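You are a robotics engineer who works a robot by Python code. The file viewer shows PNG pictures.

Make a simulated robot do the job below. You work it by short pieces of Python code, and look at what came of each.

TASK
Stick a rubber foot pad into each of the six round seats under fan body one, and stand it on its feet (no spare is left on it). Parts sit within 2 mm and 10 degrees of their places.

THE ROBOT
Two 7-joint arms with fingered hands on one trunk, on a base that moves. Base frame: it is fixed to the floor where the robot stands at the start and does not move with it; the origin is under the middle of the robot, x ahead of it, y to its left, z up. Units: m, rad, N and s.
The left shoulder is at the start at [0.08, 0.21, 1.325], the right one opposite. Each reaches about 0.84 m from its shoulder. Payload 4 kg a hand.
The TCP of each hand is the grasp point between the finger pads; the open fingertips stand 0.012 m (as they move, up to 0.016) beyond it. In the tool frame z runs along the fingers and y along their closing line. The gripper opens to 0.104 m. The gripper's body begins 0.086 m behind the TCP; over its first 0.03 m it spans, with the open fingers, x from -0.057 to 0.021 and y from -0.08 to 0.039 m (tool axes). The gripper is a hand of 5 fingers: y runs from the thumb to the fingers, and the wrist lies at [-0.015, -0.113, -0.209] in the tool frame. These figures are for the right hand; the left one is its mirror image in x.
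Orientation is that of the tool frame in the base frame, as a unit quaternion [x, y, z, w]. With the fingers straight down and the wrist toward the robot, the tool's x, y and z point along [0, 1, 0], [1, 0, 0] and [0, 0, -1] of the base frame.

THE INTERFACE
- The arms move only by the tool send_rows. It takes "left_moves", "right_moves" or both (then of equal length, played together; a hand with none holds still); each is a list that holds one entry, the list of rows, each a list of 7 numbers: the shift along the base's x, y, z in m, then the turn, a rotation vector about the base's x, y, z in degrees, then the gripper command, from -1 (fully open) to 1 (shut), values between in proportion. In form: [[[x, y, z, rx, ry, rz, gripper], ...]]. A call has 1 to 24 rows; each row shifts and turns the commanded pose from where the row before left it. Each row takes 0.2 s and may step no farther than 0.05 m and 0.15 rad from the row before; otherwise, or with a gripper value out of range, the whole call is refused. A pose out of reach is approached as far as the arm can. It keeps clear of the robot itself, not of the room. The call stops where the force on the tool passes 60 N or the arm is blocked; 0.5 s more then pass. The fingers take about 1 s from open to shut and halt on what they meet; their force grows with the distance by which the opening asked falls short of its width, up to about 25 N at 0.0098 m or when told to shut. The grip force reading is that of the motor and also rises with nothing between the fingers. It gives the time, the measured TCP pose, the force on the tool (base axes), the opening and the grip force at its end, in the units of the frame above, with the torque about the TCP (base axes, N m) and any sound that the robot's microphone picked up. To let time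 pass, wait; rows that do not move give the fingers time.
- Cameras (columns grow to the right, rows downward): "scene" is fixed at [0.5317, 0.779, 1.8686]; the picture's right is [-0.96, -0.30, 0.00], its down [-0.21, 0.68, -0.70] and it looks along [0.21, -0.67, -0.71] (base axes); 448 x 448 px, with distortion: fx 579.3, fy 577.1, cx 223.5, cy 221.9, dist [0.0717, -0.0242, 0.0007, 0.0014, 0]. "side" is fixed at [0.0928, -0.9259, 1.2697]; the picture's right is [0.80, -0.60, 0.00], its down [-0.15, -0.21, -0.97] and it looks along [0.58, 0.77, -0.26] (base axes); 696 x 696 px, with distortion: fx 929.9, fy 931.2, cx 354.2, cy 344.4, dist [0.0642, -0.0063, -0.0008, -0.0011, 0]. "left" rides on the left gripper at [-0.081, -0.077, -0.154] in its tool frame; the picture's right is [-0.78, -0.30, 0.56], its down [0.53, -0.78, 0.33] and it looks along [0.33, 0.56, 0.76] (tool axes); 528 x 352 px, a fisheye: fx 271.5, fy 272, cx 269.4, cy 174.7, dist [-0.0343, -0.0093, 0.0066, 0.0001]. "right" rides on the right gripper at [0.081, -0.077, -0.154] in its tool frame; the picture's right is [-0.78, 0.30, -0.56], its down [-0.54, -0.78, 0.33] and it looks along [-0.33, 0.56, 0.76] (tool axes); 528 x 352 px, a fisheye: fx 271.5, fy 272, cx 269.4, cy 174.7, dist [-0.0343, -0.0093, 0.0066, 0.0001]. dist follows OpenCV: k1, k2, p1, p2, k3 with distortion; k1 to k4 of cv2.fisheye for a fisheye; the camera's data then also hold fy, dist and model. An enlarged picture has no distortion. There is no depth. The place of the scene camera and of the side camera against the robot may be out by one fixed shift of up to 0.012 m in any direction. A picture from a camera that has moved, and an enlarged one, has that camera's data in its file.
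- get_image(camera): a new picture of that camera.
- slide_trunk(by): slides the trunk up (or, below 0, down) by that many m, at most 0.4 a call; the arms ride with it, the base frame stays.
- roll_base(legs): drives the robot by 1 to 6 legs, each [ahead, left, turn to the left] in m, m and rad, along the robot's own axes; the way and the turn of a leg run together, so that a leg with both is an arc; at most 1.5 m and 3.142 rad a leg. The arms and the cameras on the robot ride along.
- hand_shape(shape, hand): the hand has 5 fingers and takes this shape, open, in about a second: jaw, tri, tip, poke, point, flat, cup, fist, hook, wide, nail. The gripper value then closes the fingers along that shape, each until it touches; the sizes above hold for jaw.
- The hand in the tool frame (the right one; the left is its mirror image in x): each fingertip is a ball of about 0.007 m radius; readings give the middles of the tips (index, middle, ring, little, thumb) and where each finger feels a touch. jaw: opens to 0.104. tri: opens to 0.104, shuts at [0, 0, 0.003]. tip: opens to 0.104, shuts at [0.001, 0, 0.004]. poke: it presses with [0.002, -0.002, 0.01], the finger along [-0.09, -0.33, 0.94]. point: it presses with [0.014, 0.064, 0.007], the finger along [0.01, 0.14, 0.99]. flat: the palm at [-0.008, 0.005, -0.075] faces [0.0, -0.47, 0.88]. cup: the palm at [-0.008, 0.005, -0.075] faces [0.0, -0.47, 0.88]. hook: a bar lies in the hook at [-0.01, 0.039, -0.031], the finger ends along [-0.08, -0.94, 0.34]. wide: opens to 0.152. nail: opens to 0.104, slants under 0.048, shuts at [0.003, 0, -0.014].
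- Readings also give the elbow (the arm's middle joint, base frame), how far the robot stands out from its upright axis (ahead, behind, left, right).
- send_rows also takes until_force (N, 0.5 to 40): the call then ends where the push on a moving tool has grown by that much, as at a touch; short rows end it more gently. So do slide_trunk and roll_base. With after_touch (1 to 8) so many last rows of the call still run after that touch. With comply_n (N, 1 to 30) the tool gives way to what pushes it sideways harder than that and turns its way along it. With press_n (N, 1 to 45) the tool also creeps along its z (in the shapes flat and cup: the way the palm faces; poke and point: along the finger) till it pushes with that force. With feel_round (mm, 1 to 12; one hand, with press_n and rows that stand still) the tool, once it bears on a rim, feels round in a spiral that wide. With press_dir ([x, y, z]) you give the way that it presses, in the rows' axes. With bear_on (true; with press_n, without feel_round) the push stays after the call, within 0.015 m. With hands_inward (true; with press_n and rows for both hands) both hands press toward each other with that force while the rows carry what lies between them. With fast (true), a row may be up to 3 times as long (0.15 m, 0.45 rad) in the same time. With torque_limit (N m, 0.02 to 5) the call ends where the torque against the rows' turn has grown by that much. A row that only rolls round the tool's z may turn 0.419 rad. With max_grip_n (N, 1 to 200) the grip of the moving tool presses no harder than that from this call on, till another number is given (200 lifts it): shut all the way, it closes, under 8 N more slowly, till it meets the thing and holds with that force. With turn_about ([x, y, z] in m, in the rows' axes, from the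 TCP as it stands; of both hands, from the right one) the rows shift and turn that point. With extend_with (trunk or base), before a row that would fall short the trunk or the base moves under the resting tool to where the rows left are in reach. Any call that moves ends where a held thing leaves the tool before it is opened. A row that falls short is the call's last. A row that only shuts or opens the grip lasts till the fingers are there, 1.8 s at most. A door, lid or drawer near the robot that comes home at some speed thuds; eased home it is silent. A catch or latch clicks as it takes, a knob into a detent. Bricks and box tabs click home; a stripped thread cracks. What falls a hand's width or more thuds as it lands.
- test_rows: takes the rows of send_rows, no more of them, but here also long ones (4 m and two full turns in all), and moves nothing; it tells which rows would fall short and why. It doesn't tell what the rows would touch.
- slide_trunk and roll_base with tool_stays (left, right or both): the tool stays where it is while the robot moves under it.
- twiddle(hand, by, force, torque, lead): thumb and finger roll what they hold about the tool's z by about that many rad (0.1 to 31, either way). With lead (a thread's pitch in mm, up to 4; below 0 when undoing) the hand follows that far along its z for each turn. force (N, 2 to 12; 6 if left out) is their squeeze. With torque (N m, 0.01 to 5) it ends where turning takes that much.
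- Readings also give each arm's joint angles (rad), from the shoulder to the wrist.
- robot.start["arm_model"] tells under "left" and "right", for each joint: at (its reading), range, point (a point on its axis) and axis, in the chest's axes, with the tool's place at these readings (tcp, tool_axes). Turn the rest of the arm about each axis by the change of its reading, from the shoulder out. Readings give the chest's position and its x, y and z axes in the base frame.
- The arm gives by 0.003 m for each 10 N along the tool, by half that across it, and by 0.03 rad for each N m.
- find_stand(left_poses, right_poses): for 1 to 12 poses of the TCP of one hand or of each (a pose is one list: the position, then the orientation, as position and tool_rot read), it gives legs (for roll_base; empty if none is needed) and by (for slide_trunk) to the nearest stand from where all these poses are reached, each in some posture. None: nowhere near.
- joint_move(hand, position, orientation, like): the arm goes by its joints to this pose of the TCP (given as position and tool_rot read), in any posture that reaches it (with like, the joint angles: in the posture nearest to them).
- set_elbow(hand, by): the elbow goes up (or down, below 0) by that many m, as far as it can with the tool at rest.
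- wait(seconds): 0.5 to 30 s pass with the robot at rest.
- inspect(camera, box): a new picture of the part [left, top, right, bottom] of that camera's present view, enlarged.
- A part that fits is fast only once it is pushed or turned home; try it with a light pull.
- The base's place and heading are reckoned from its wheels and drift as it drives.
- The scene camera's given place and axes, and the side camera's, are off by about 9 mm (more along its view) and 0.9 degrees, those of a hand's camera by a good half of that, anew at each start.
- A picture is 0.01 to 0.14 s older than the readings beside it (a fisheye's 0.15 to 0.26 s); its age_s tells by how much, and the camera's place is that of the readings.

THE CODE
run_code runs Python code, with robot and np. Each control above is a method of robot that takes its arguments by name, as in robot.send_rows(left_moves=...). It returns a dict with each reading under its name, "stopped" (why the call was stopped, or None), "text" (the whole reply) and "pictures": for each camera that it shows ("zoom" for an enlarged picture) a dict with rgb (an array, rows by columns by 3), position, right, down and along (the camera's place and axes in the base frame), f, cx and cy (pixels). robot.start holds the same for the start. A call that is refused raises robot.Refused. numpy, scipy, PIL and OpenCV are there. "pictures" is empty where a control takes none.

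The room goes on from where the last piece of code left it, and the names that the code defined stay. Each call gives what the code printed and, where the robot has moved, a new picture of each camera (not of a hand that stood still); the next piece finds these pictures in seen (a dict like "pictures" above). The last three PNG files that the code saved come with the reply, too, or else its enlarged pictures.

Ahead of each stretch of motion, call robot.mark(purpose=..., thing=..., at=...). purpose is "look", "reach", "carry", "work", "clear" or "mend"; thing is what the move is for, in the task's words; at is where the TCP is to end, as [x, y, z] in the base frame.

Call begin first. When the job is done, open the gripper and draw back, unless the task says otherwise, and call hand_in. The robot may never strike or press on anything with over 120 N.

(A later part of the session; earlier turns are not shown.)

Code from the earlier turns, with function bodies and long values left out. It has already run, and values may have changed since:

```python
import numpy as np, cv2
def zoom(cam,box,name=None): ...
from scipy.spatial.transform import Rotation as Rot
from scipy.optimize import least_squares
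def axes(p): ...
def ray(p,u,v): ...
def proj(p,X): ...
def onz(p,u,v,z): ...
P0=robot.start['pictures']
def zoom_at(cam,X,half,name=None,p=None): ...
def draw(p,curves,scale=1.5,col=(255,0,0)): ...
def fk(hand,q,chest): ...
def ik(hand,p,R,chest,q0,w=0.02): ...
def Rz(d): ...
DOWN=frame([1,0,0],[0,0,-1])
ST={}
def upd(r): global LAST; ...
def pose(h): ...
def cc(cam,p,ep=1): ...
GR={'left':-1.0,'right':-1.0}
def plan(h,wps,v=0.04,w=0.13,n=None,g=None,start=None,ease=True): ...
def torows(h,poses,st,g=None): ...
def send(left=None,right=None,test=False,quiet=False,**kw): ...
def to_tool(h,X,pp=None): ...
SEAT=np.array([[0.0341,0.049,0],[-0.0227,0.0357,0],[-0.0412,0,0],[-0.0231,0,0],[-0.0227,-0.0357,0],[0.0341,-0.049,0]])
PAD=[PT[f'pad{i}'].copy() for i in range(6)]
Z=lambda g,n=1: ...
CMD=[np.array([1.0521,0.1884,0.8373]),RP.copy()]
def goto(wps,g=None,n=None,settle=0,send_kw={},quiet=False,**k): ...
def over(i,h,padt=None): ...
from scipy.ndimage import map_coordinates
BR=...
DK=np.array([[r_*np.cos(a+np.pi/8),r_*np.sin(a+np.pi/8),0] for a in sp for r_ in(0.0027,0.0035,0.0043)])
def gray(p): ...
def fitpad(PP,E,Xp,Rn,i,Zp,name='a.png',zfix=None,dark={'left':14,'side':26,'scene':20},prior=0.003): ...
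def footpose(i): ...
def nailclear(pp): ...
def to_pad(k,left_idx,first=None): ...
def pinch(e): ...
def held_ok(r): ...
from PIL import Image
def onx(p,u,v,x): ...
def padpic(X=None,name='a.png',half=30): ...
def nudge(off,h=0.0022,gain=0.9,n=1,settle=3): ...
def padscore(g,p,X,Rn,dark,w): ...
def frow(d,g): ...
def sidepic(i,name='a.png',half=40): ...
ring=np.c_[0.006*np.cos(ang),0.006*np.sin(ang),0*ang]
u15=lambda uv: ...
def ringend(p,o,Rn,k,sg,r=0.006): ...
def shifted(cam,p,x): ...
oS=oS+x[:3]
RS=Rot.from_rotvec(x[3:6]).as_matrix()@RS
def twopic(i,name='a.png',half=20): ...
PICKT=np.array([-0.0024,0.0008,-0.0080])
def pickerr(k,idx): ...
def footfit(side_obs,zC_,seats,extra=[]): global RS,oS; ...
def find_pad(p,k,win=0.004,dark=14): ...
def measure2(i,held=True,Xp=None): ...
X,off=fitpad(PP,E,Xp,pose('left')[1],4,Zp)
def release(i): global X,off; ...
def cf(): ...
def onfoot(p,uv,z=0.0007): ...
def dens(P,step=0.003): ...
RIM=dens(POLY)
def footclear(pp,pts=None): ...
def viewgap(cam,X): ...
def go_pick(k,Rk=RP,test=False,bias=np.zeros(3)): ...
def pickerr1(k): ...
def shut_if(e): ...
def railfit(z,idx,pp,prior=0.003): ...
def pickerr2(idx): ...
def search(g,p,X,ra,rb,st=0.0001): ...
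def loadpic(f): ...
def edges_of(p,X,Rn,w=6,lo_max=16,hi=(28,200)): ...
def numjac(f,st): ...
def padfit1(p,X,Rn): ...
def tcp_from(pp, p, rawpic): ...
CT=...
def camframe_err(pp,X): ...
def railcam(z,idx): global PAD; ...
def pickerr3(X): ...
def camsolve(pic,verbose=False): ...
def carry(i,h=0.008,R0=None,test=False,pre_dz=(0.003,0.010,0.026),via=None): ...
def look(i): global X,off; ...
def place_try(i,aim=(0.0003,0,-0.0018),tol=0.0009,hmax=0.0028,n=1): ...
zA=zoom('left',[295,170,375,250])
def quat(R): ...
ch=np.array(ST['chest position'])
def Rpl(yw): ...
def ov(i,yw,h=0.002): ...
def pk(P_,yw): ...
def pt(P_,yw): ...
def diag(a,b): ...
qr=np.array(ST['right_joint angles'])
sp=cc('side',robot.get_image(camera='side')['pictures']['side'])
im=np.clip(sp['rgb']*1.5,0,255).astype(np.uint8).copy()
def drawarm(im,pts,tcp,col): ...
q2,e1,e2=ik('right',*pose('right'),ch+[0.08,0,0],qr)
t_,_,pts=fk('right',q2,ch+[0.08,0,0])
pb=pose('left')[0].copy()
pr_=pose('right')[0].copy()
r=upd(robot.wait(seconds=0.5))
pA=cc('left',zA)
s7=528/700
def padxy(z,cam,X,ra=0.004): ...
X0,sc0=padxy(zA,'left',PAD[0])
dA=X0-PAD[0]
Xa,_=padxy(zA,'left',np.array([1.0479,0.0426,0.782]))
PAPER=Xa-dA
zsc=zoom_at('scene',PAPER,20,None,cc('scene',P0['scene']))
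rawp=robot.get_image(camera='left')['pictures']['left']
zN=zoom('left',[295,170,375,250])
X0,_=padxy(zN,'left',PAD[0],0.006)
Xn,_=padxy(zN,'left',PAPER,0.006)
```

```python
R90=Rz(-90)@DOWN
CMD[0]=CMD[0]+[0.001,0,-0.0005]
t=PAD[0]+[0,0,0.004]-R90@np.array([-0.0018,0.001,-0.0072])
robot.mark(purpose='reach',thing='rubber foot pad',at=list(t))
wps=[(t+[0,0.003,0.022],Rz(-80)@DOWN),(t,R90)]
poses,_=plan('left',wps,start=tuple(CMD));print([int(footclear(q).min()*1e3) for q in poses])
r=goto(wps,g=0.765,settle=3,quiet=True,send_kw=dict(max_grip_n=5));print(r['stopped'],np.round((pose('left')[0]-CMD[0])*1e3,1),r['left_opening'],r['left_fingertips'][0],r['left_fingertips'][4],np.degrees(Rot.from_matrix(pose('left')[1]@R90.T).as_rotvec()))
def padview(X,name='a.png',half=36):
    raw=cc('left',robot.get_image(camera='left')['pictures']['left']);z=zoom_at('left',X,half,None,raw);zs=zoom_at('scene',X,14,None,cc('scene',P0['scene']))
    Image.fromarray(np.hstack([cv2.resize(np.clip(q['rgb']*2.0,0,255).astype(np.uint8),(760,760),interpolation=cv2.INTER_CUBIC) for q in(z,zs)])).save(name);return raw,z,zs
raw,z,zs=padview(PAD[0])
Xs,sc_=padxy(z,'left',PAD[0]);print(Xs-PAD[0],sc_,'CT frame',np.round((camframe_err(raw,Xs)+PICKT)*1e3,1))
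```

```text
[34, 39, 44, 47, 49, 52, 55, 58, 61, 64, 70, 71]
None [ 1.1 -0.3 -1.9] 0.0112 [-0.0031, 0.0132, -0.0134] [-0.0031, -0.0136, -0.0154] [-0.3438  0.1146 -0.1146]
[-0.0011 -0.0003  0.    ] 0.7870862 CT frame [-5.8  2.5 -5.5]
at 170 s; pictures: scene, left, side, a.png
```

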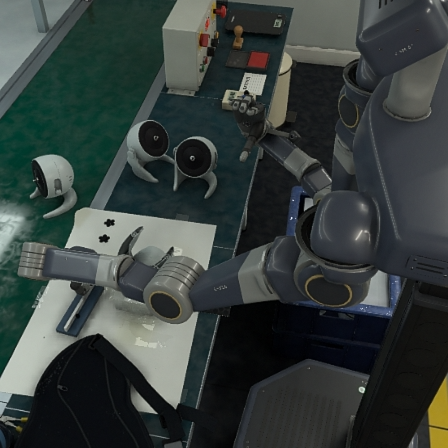

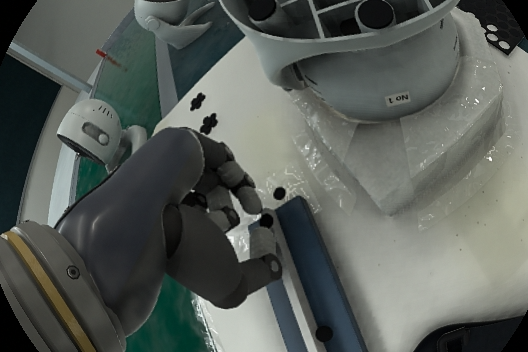

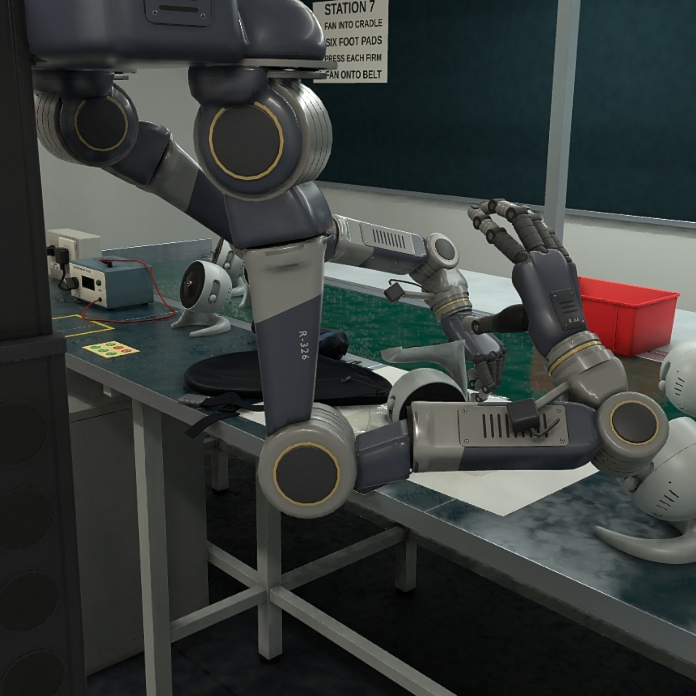

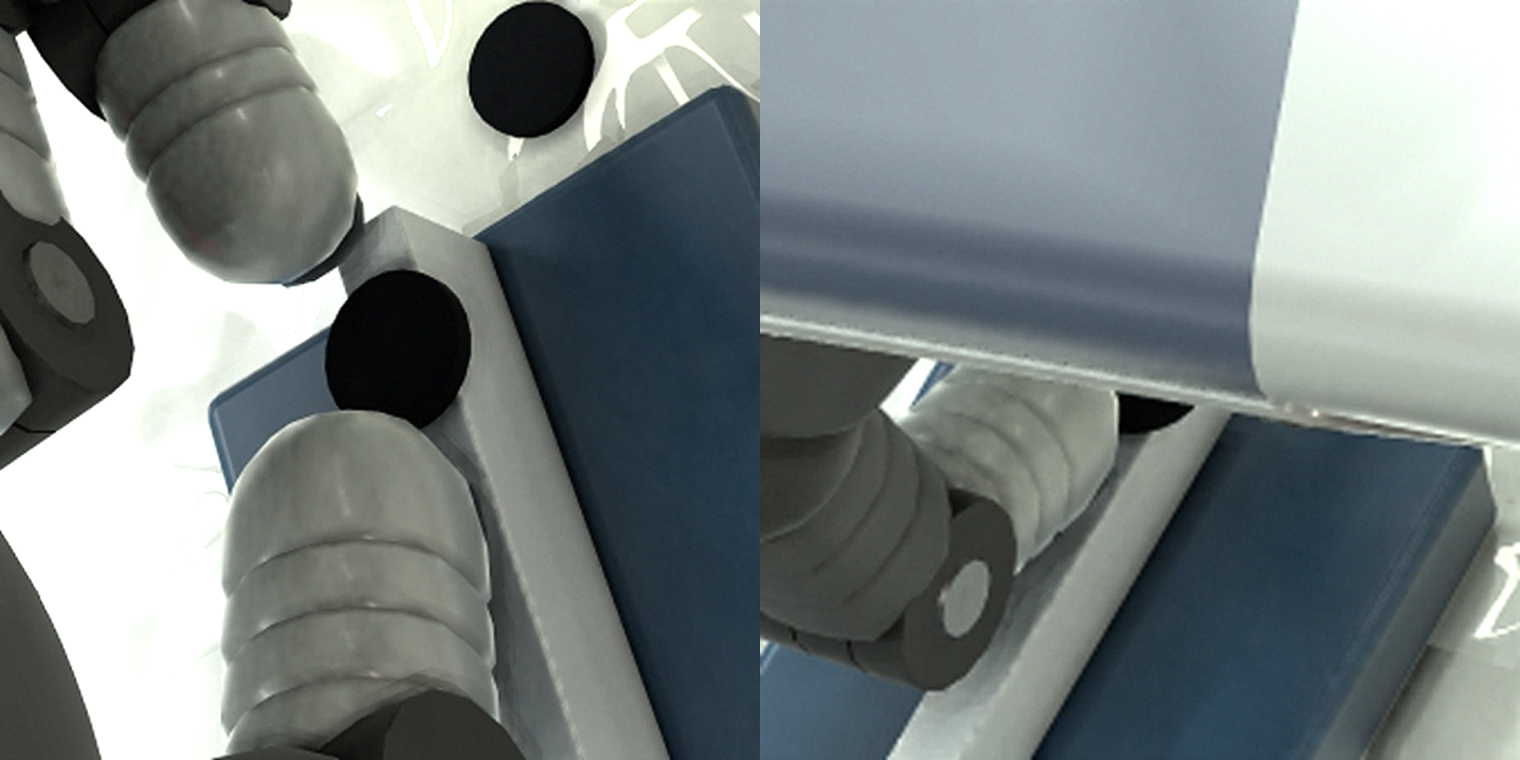

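```python
r=goto([(CMD[0]+R90@np.array([-0.0026,-0.0002,0]),CMD[1])],n=1,g=0.765,settle=1,quiet=True)
r=send(left=Z(0.765,4),press_n=3,quiet=True);print(r['text'][:300]);print(r['stopped'],r['left_mean force'],r.get('left_touch'),pose('left')[0],r['left_fingertips'][0],r['left_fingertips'][4])
raw,z,zs=padview(PAD[0])
Xs,sc_=padxy(z,'left',PAD[0]);print(Xs-PAD[0],sc_,'CT frame',np.round((camframe_err(raw,Xs)+PICKT)*1e3,1))
```

```text
clock: 171.8
left_position: [1.0521, 0.07, 0.7966]
left_tool_rot: [1.0, -0.001, 0.0, 0.003]
left_wrist_force: [1.4, 0.4, 2.9]
left_mean force: [0.06, 0.23, 0.39]
left_ft_torque: [-0.02, 0.0, -0.02]
left_opening: 0.0114
left_grip_force: 0.2
left_shape: nail
left_fingertips: [[-0.0031, 0.0132, -0.0134
None [0.06, 0.23, 0.39] [[-0.0038, 0.0101, -0.0075], None, None, None, [-0.001, -0.0108, -0.0063]] [1.0521 0.07   0.7966] [-0.0031, 0.0132, -0.0134] [-0.0031, -0.0136, -0.0154]
[-0.0021 -0.0016  0.    ] 0.72712123 CT frame [-2.7  2.9 -7.8]
at 172 s; pictures: scene, left, side, a.png
```

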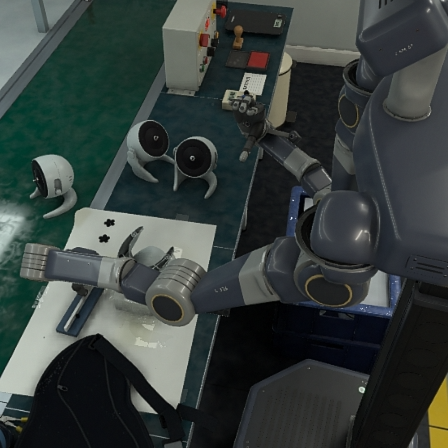

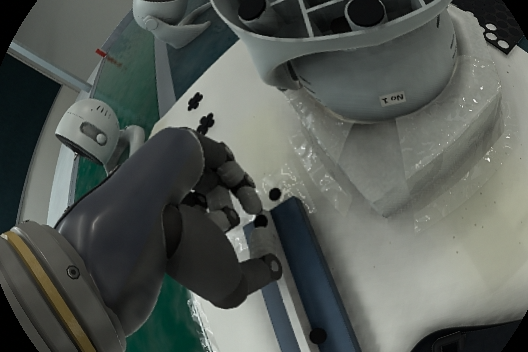

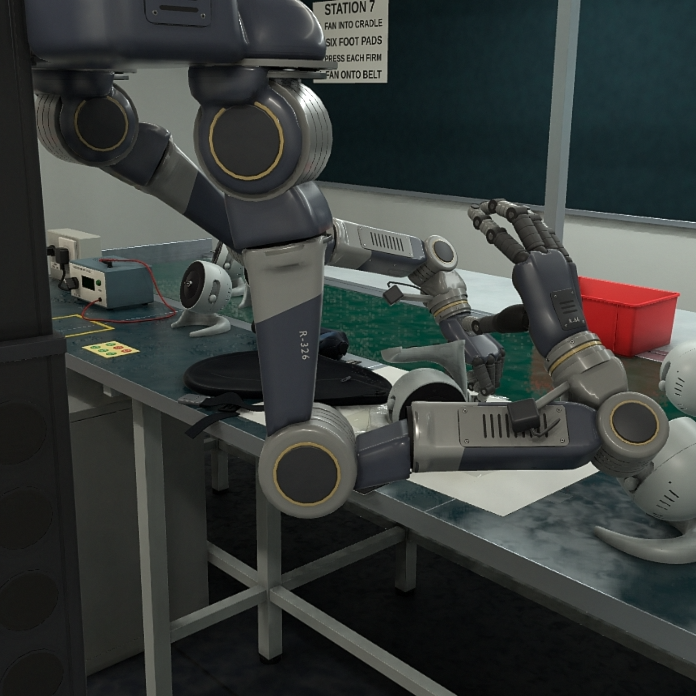

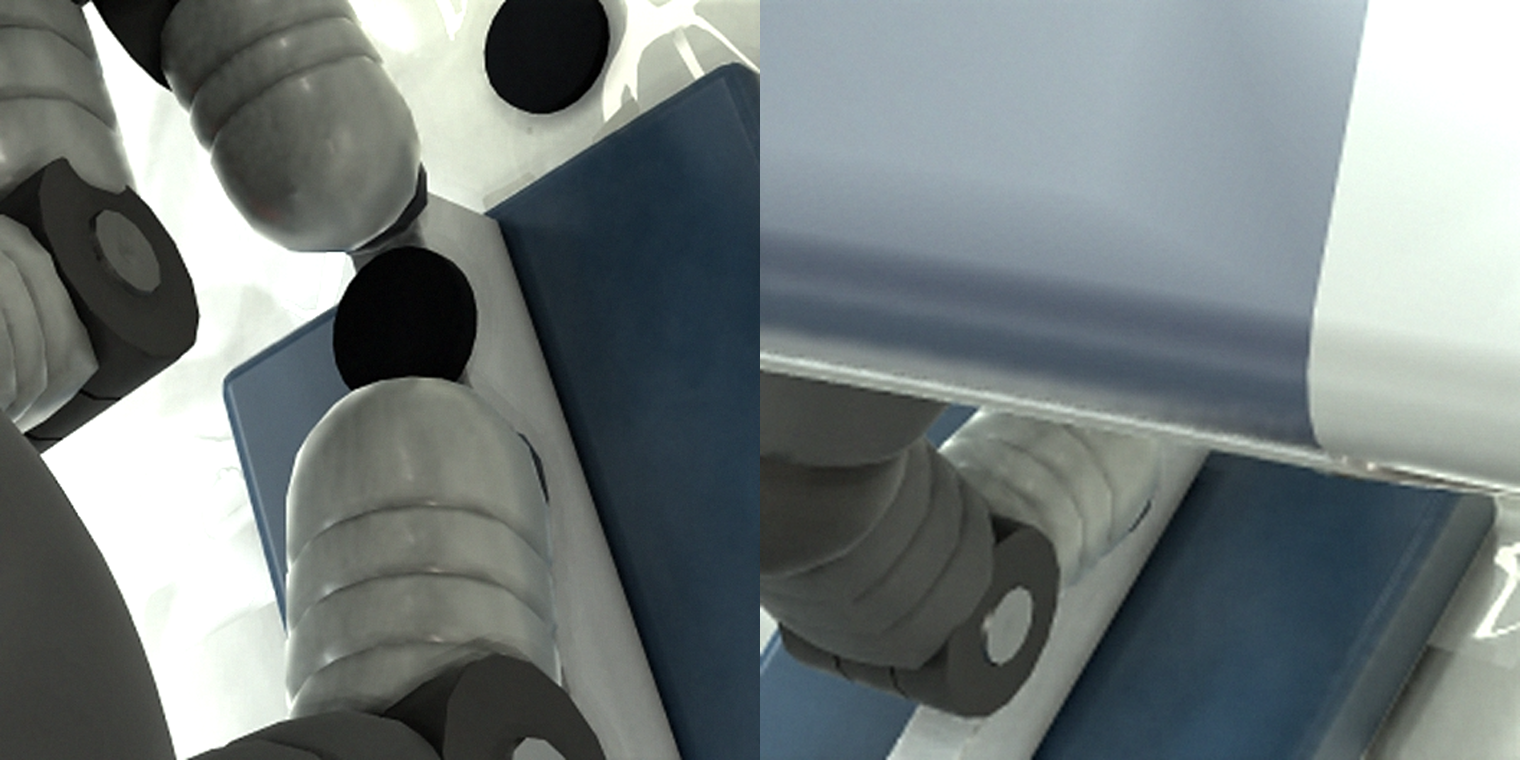

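```python
r=send(left=Z(1.0),max_grip_n=5,press_n=3,quiet=True)
def grip(r): print(r['stopped'],r['left_opening'],r['left_grip_force'],r.get('left_touch'),r['left_wrist_force'],r['left_fingertips'][0],r['left_fingertips'][4],pose('left')[0])
grip(r)
if 0.004<r['left_opening']<0.0075:
    robot.mark(purpose='carry',thing='rubber foot pad',at=list(over(0,0.002)[0]))
    r=send(left=[[0,0,0.002,0,0,0,1],[0,0,0.003,0,0,0,1]]+Z(1,2),quiet=True);grip(r)
z=padpic()
```

```text
None 0.0083 5.6 [[-0.0032, 0.0094, -0.0072], None, None, None, None] [1.2, -1.6, 1.8] [-0.0039, 0.011, -0.0134] [-0.0017, -0.0109, -0.0151] [1.0521 0.0691 0.797 ]
at 173 s; pictures: scene, left, side, a.png
```

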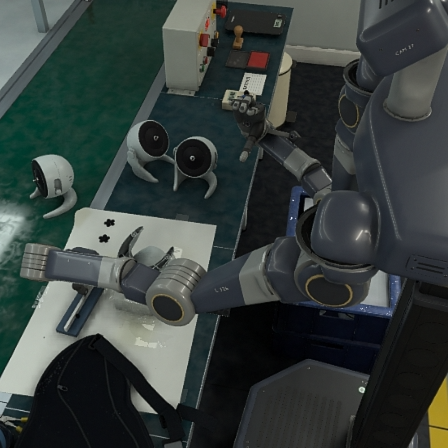

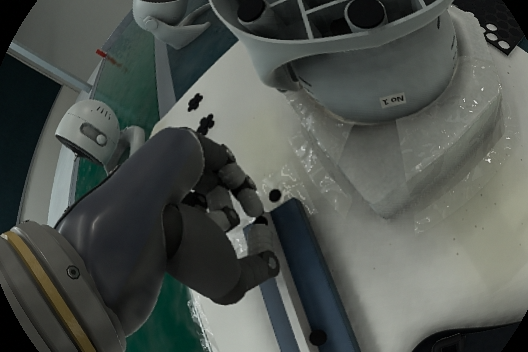

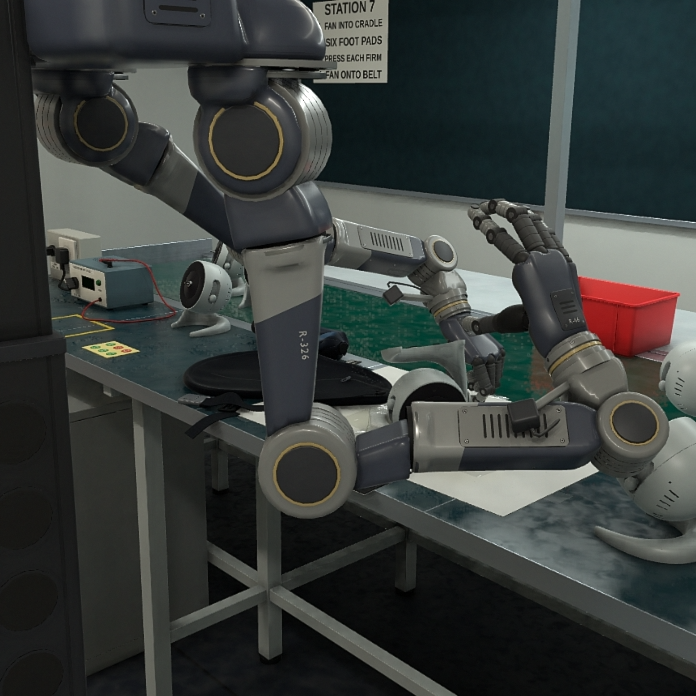

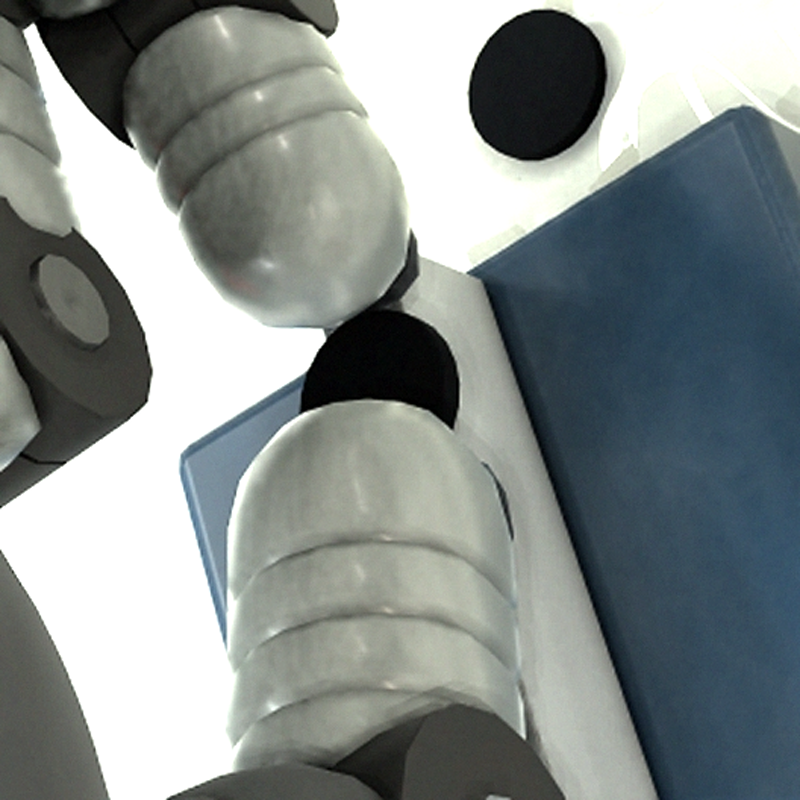

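```python
r=send(left=Z(1.0,5),max_grip_n=5,press_n=3,quiet=True);grip(r);print(r['left_mean force'])
z=padpic()
```

```text
None 0.0075 5.2 [[-0.0033, 0.0076, -0.0069], None, None, None, [-0.0025, -0.0059, -0.0085]] [0.0, -2.5, 4.1] [-0.0024, 0.0106, -0.0144] [-0.0017, -0.0109, -0.0151] [1.0518 0.0688 0.797 ]
[-0.15, -1.83, 2.91]
at 174 s; pictures: scene, side, a.png
```

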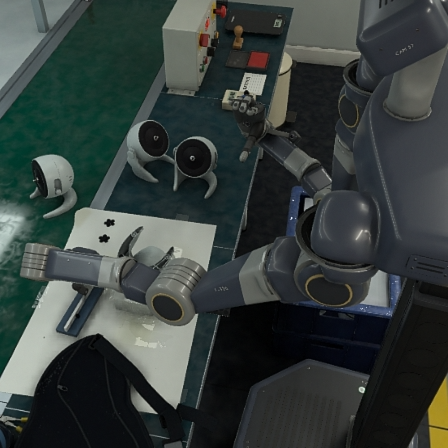

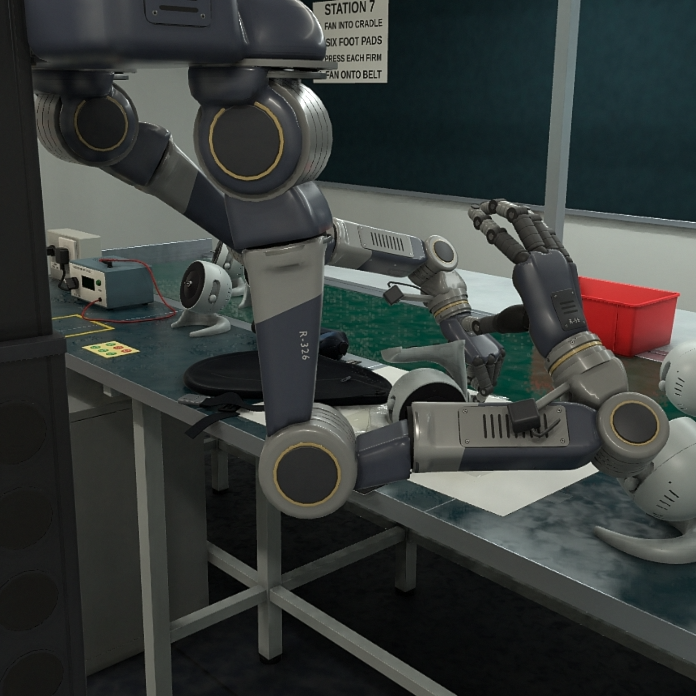

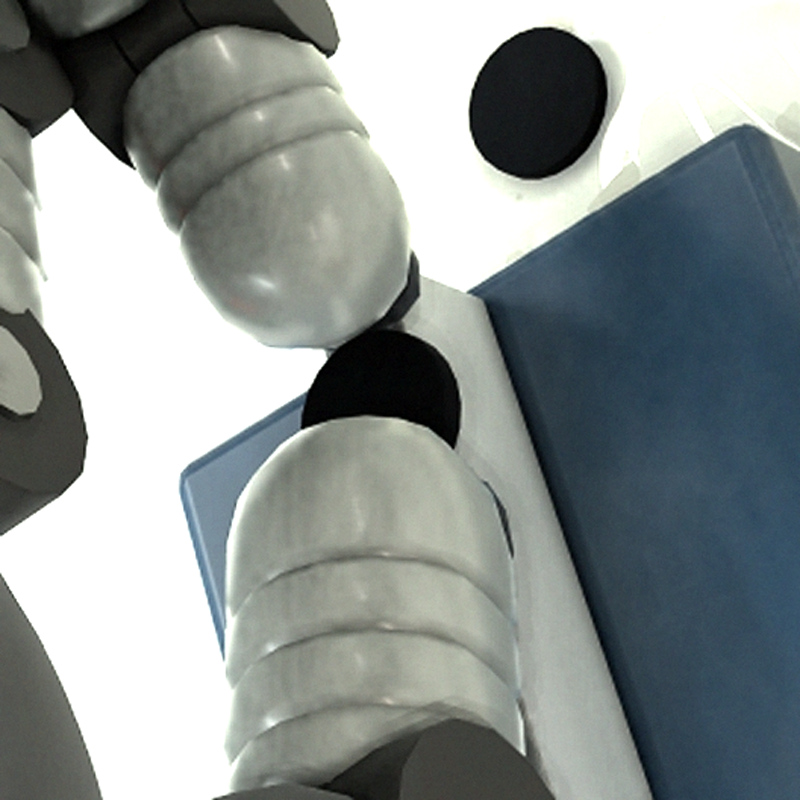

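```python
robot.mark(purpose='carry',thing='rubber foot pad',at=list(over(0,0.002)[0]))
r=send(left=[[0,0,0.001,0,0,0,1],[0,0,0.0015,0,0,0,1],[0,0,0.0025,0,0,0,1]]+Z(1,3),quiet=True);grip(r);print(r['left_mean force'])
z=padpic()
```

```text
None 0.0063 2.8 [[-0.0024, 0.0049, -0.0082], None, None, None, [-0.0018, -0.006, -0.0077]] [-1.1, 0.7, 0.2] [-0.0031, 0.0099, -0.0129] [-0.0017, -0.0109, -0.0151] [1.053  0.0719 0.8006]
[-0.23, 0.06, 0.19]
at 175 s; pictures: scene, left, side, a.png
```

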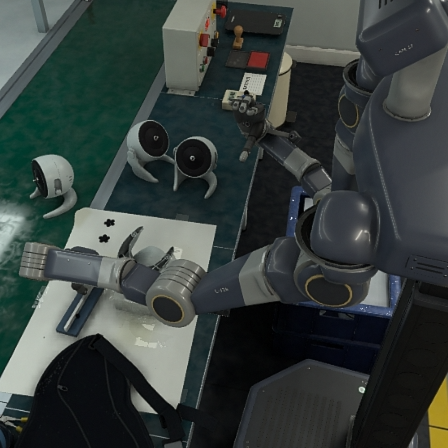

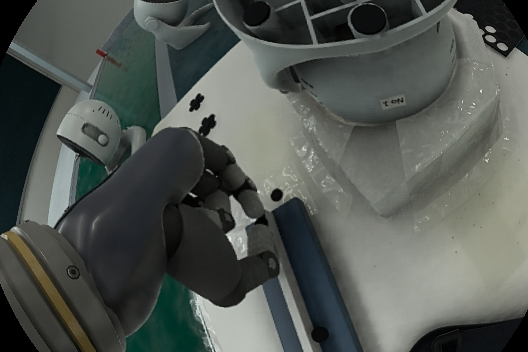

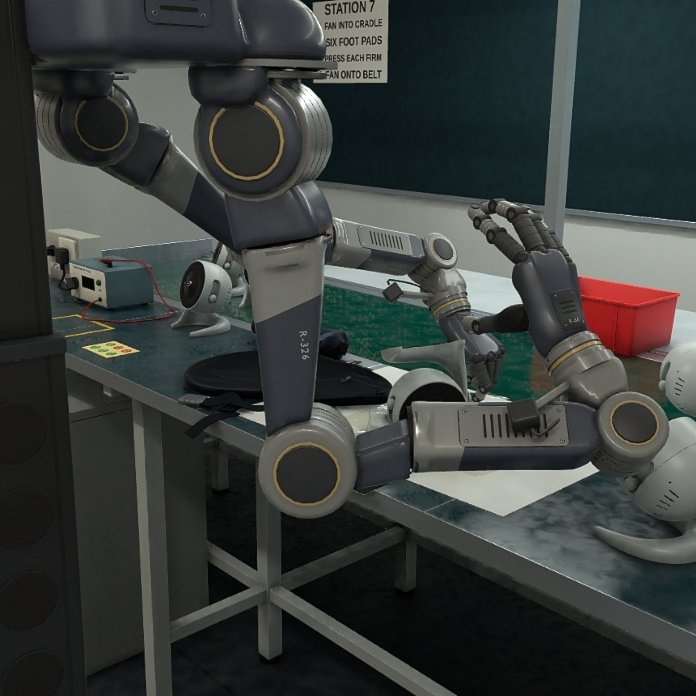

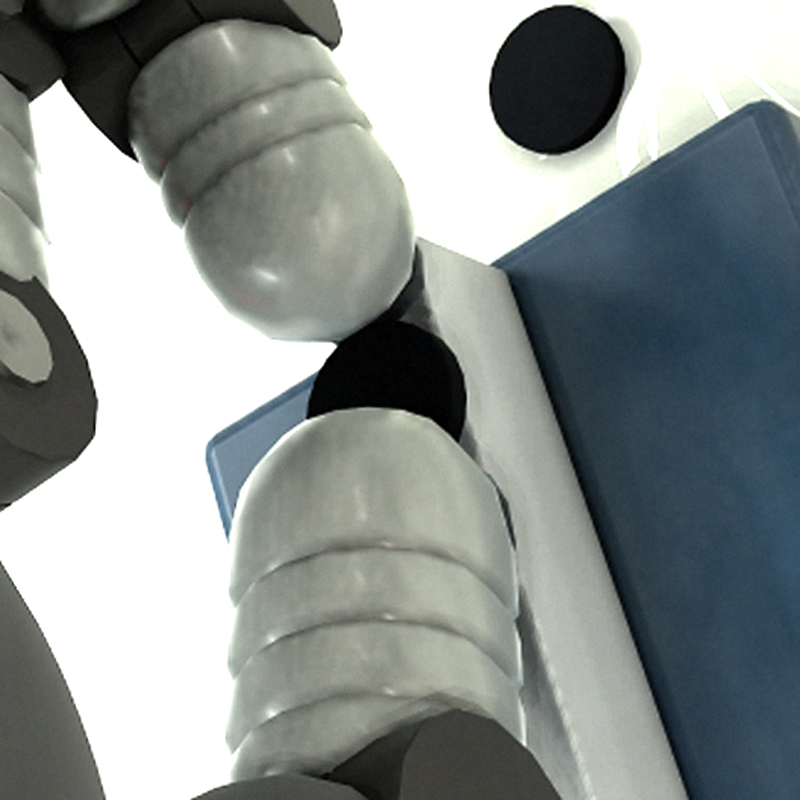

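```python
YWP=-40
def Rplace(): return Rpl(YWP)
CMD[0]=pose('left')[0]+[-0.0008,-0.001,0.0006];CMD[1]=R90
PADT=np.array([-0.0022,0.0003,-0.0078])
def carry(i,via,h=0.008,test=False,pre_d=(0.004,0.012,0.026),up=(0,0,1.)):
    R0=CMD[1];robot.mark(purpose='carry',thing='rubber foot pad',at=list(over(i,0.002)[0]))
    tp,tR=over(i,h);p0=CMD[0]
    pre=[(p0+np.array(up)*dz,R0) for dz in pre_d]
    sl=lambda f:Rot.from_rotvec(f*Rot.from_matrix(tR@R0.T).as_rotvec()).as_matrix()@R0
    wps=[(np.array(p_),sl(f)) for p_,f in via]+[(tp-RS[:,2]*0.012,tR),(tp,tR)]
    poses,_=plan('left',wps,start=pre[-1],v=0.032,w=0.11);poses=pre+poses;print('clear',[int(footclear(q).min()*1e3) for q in poses])
    if test: send(left=torows('left',poses,tuple(CMD),1),test=True);return
    r=send(left=torows('left',poses,tuple(CMD),1)+Z(1,3),quiet=True,max_grip_n=5)
    if r['stopped']: CMD[0],CMD[1]=pose('left')
    else: CMD[0],CMD[1]=tp,tR
    grip(r);print(np.round((pose('left')[0]-CMD[0])*1e3,1));return r
via=[((1.035,0.095,0.90),0.1),((0.97,0.10,0.95),0.55),((0.905,0.065,0.955),0.9)]
carry(0,via,test=True)
```

```text
clear [69, 68, 66, 66, 56, 48, 47, 48, 51, 54, 51, 48, 41, 20, 6]
every row is in reach
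left fingertips at the last pose, as now bent (base frame): [[0.88, 0.035, 0.941], [0.881, 0.066, 0.975], [0.889, 0.081, 0.976], [0.896, 0.092, 0.977], [0.865, 0.05, 0.939]]
at 175 s; pictures: scene, side
```

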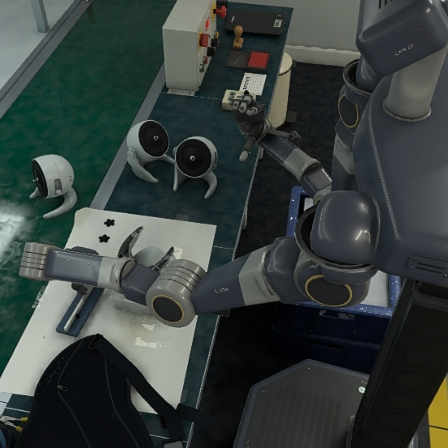

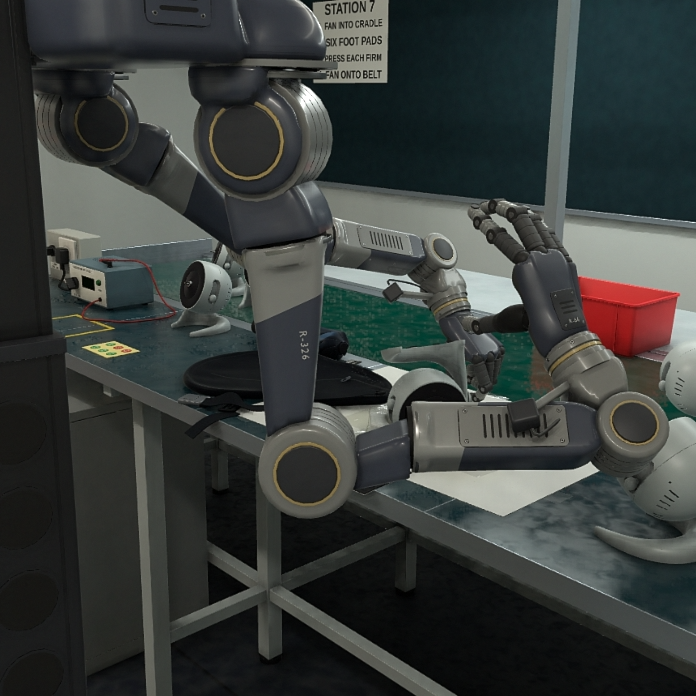

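```python
r=send(left=Z(1.0,2),max_grip_n=5,quiet=True);grip(r)
if r['left_grip_force']>4.2 and r['left_opening']>0.0045:
    r=carry(0,via);SAMP=[]
    if not r['stopped']: look(0);print(to_tool('left',X))
```

```text
None 0.0063 3.2 [[-0.0022, 0.0044, -0.008], None, None, None, [-0.0027, -0.0065, -0.0075]] [-0.6, -0.5, -0.2] [-0.0031, 0.0099, -0.0129] [-0.0017, -0.0109, -0.0151] [1.0531 0.0718 0.8008]
at 176 s; pictures: scene, side
```

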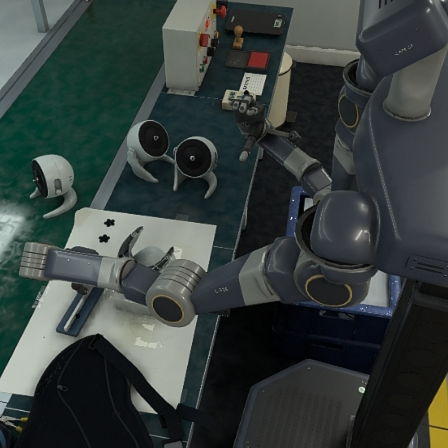

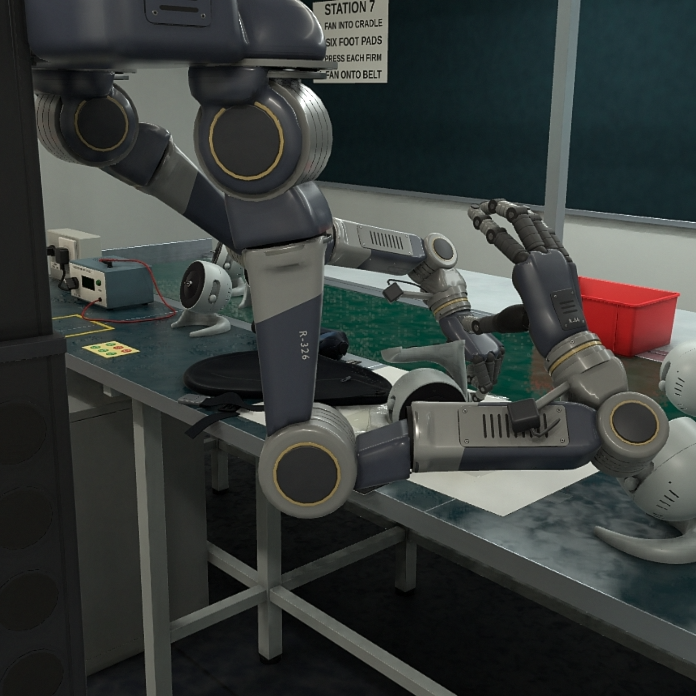

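```python
r=carry(0,via);SAMP=[]
if not r['stopped']: look(0);print(to_tool('left',X))
```

```text
clear [69, 68, 66, 66, 56, 48, 47, 48, 51, 54, 51, 48, 41, 20, 6]
None 0.0063 3.0 [[-0.0019, 0.0053, -0.0085], None, None, None, [-0.0019, -0.0061, -0.0077]] [0.0, -1.1, 0.5] [-0.0044, 0.0097, -0.0137] [-0.0028, -0.0111, -0.0149] [0.8736 0.0394 0.9267]
[0.5 0.3 0.5]
marks [] res [] cam [0. 0. 0.] [0. 0. 0.]
pad rel. seat 0 mm (foot axes) [-0.6  -0.3  -8.94] tilt 3.1 score 1.26
[-0.0019  0.0002 -0.0081]
at 179 s; pictures: scene, left, side, a.png
```

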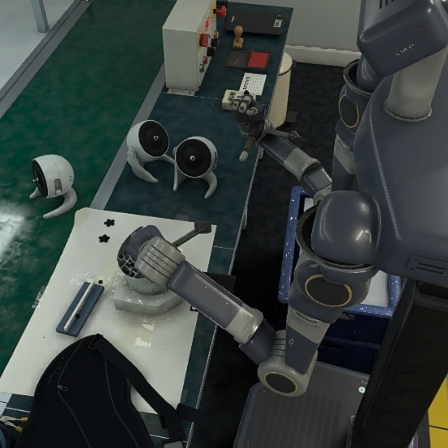

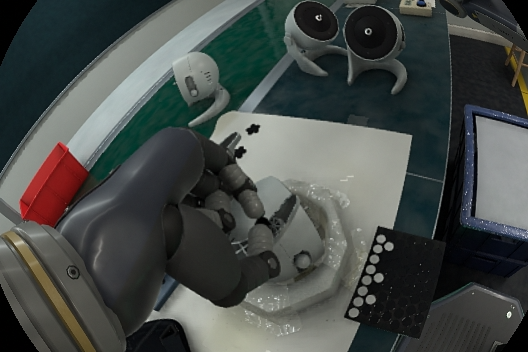

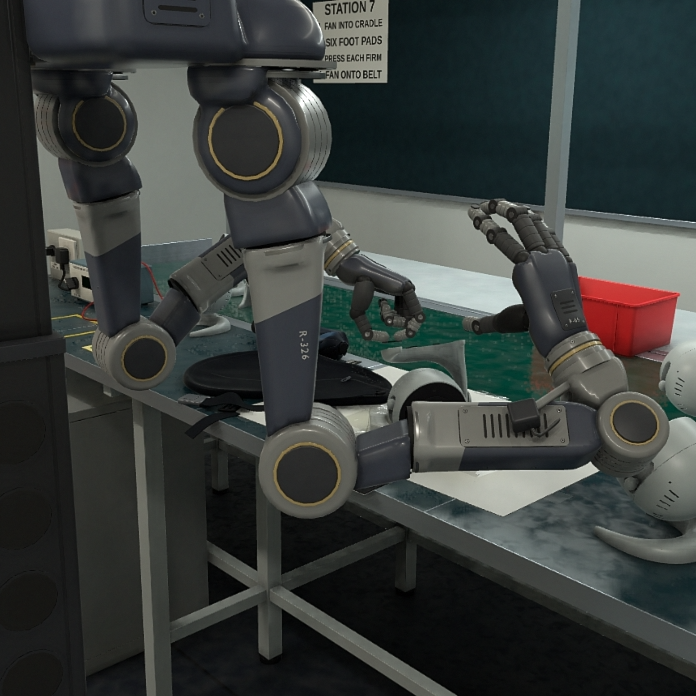

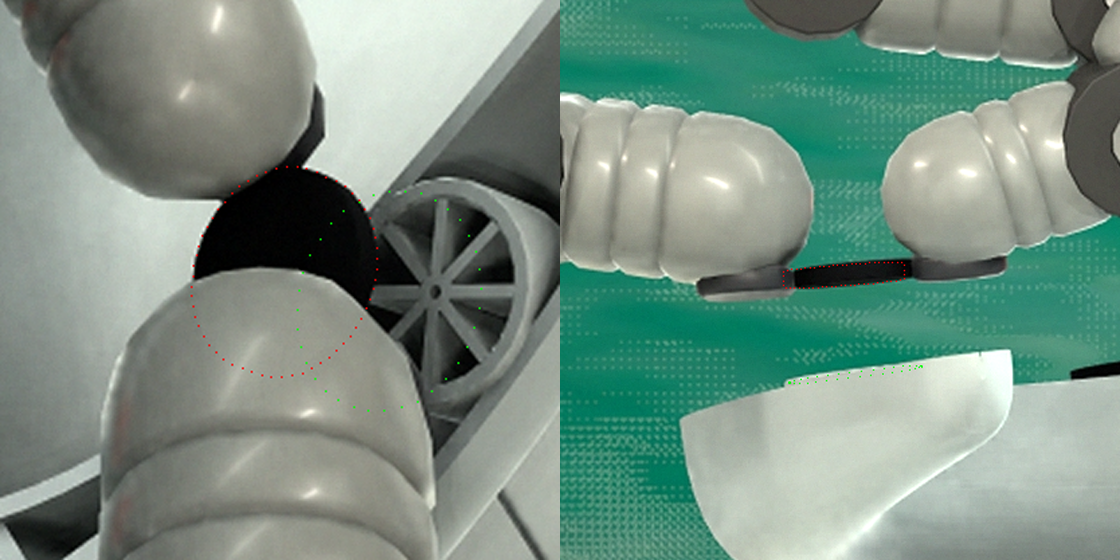

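```python
def set_ref(i,box_half=55):
    """fix the left camera's offset from seat i itself; keep the picture as a template of the foot's plane"""
    global REF
    rawL=cc('left',robot.get_image(camera='left')['pictures']['left']);X_=oS+RS@SEAT[i]
    z=zoom_at('left',X_,box_half,None,rawL);p=cc('left',z)
    g=gray(p);u0=proj(p,X_)[0];sc_=p['f']/((X_-p['position'])@p['along'])
    # use only the part of the seat's pattern that the pad and the fingers leave free
    pl_,Rl=pose('left');occ=[(proj(p,pl_+Rl@PADT)[0],0.0066*sc_),(proj(p,pl_+Rl@np.array([-0.003,-0.012,-0.015]))[0],0.0105*sc_)]
    B=proj(p,X_+BR@RS.T);D=proj(p,X_+DK@RS.T)
    def score(o):
        v=[]
        for Q in(B+o,D+o):
            m=np.all([np.linalg.norm(Q-c,axis=1)>r_ for c,r_ in occ],axis=0)
            if m.mean()<0.3: return -1
            v.append(map_coordinates(g,[Q[m,1],Q[m,0]],order=1))
        return (v[0].mean()-v[1].mean())/np.sqrt(v[0].var()+v[1].var()+25)
    gx=np.arange(-0.004,0.004,0.00012)*sc_;b=max((score(np.array([a,c])),a,c) for a in gx for c in gx)
    gx=np.arange(-1,1.01,0.1);b=max((score(np.array([a+b[1],c+b[2]])),a+b[1],c+b[2]) for a in gx for c in gx)
    uv=u0+b[1:]
    s=least_squares(lambda x:np.r_[(proj(shifted('left',p,x),X_)[0]-uv)/0.3,x[:3]/0.001,x[3:]/0.004],np.zeros(6),x_scale=[.001]*3+[.01]*3)
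    q=shifted('left',p,s.x);print('seat score',round(b[0],1),'shift mm',np.round(np.array(b[1:])/sc_*1e3,2),'cam',np.round(s.x[:3]*1e3,1),np.round(np.degrees(s.x[3:]),2))
    REF=dict(p=q,g=g,i=i,x=s.x,half=box_half)
    q2=dict(q);q2['rgb']=np.clip(z['rgb']*2.0,0,255).astype(np.uint8)
    Image.fromarray(draw(q2,[oS+RIM@RS.T,X_+ring[::2]@RS.T],scale=1.8)).save('b.png');return s.x
x=set_ref(0)
def look_with(i,x,held=True):
    global off,X
    rawL=cc('left',robot.get_image(camera='left')['pictures']['left']);pl_,Rl=pose('left')
    Xp=pl_+Rl@PADT if held else oS+RS@(SEAT[i]+[0,0,-0.001])
    if held:  # start from where the pad sits in the camera's own frame
        cam=shifted('left',rawL,x);Xp=cam['position']+axes(cam).T@(CT[0]@(PADT+[-0.0013,0.0019,0.0006])+CT[1])
    Zp={'left':zoom_at('left',Xp,35,None,shifted('left',rawL,x)),'side':zoom_at('side',Xp,30,None,cc('side',P0['side']))}
    PP={c_:shifted(c_,cc(c_,Zp[c_]),x) for c_ in Zp}
    X,off=fitpad(PP,None,Xp,Rl if held else RS,i,Zp,zfix=None if held else -0.0009,name='a.png' if held else 'b.png')
    if held: SAMP.append(off-cf())
SAMP=[];look_with(0,x)
```

```text
seat score 3.8 shift mm [ 2.72 -0.46] cam [1.2 1.2 0.4] [-0.05 -0.29  0.06]
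pad rel. seat 0 mm (foot axes) [-3.07 -1.93 -9.21] tilt 1.4 score 1.35
at 179 s; pictures: b.png, a.png
```

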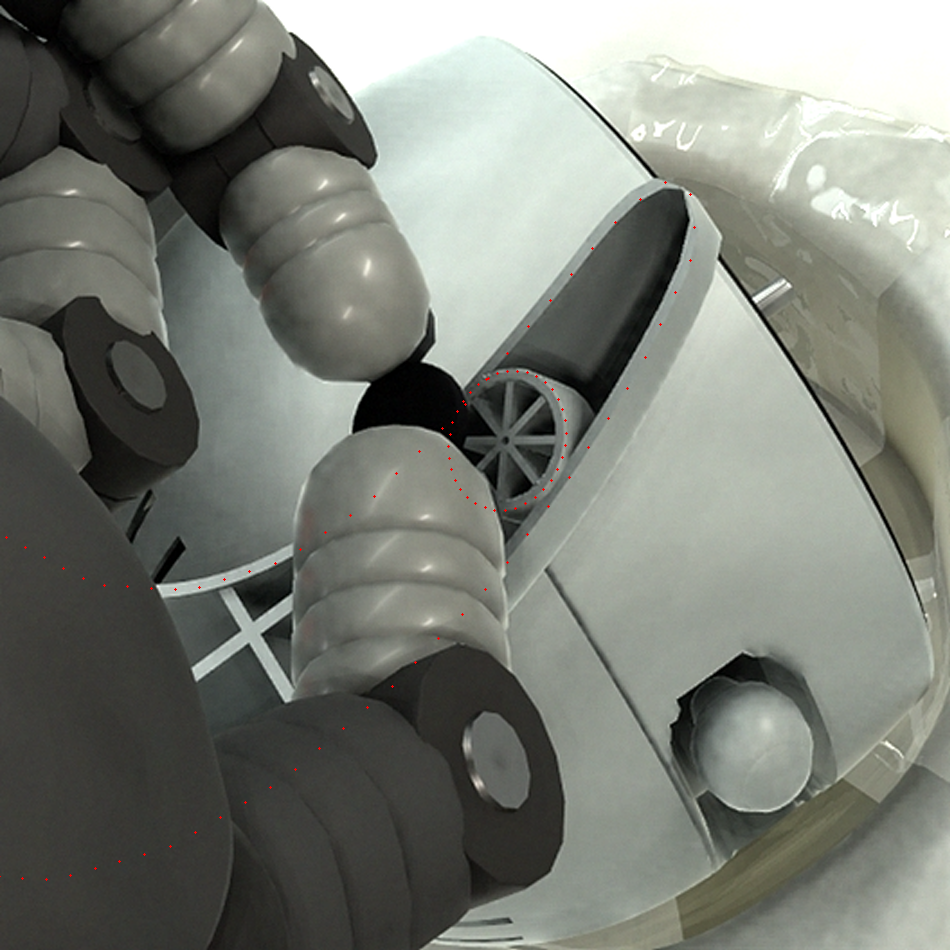

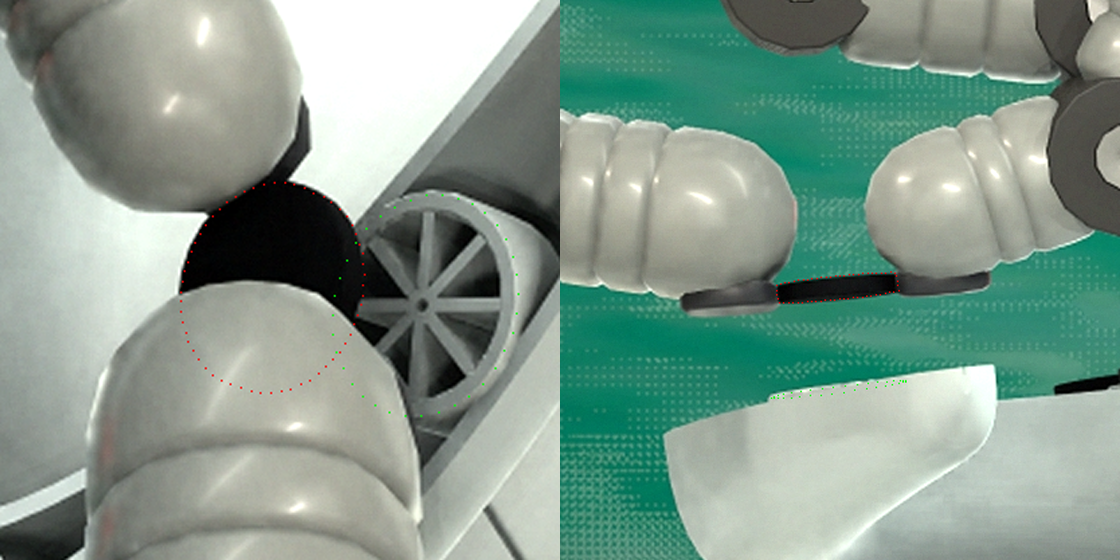

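```python
def onplane(p,u,v,z):
    o,d=ray(p,u,v);o=RS.T@(o-oS);d=RS.T@d;return o+d*(z-o[2])/d[2]
REF['marks']=[onplane(REF['p'],672/1.8,205/1.8,0.0005),onplane(REF['p'],250/1.8,625/1.8,0.002)]
def track():
    rawL=cc('left',robot.get_image(camera='left')['pictures']['left']);X_=oS+RS@SEAT[REF['i']]
    z=zoom_at('left',X_,REF['half'],None,rawL);p=cc('left',z);g=gray(z).astype(np.float32);ob=[]
    def rect(img,cam,c,half,res=0.00012):
        a=np.arange(-half,half+1e-9,res);A,B=np.meshgrid(a,a);P_=c+np.c_[A.ravel(),B.ravel(),0*A.ravel()]
        uv=proj(cam,oS+P_@RS.T);return map_coordinates(img,[uv[:,1],uv[:,0]],order=1,mode='nearest').reshape(A.shape).astype(np.float32)
    for c in REF['marks']:
        T=rect(REF['g'].astype(np.float32),REF['p'],c,0.0036);I=rect(g,p,c,0.0036+0.0048);M=cv2.matchTemplate(I,T,cv2.TM_CCOEFF_NORMED)
        j,i_=np.unravel_index(M.argmax(),M.shape);sh=(np.array([i_,j])-(np.array(M.shape[::-1])-1)/2)*0.00012
        print('mark',round(float(M.max()),2),np.round(sh*1e3,2),end='; ')
        if M.max()>0.85: ob.append((oS+RS@c,proj(p,oS+RS@(c+[*sh,0]))[0]))
    s=least_squares(lambda x:np.concatenate([(proj(shifted('left',p,x),P_)[0]-uv)/0.4 for P_,uv in ob]+[x[:3]/0.001,x[3:]/0.004]),np.zeros(6),x_scale=[.001]*3+[.01]*3)
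    print('cam',np.round(s.x[:3]*1e3,1),np.round(s.fun[:-6],1));return s.x if ob else None
def step_to(i,aim,n=1):
    w=0.5**np.arange(len(SAMP))[::-1];m=(np.array(SAMP)*w[:,None]).sum(0)/w.sum()
    d=np.array(aim)-(m+cf());print('step mm',np.round(d*1e3,1))
    wps=[(CMD[0]+RS@d,CMD[1])] if n==1 else [(CMD[0]+RS@(d*[1,1,0.5]),CMD[1]),(CMD[0]+RS@d,CMD[1])]
    r=goto(wps,n=n,g=GR['left'],settle=3,quiet=True);print('F',r['left_mean force'],r['left_opening'],r['left_grip_force'])
    x=track();look_with(i,x)
    land=off[:2]+np.array([-0.33,0.05])*max(0,-off[2]-0.0009);print('would land',np.round(land*1e3,1));return land
def release2(i):
    r=send(left=Z(0.68,4),quiet=True);print('released',r['left_opening'],r['left_mean force'])
    look_with(i,track(),held=False)
land=step_to(0,(0.0003,0,-0.0022),n=3)
if np.hypot(*land)<0.0008 and off[2]>-0.0028: release2(0)
```

```text
step mm [3.4 1.9 7. ]
F [0.32, -0.13, 0.05] 0.0063 3.2
mark 0.89 [1.32 1.56]; mark 0.47 [3.6  2.04]; cam [0.9 0.6 0.3] [-0.1 -0. ]
pad rel. seat 0 mm (foot axes) [ 1.18  0.2  -1.67] tilt 2.3 score 1.37
would land [0.9 0.2]
at 181 s; pictures: scene, left, side, a.png
```

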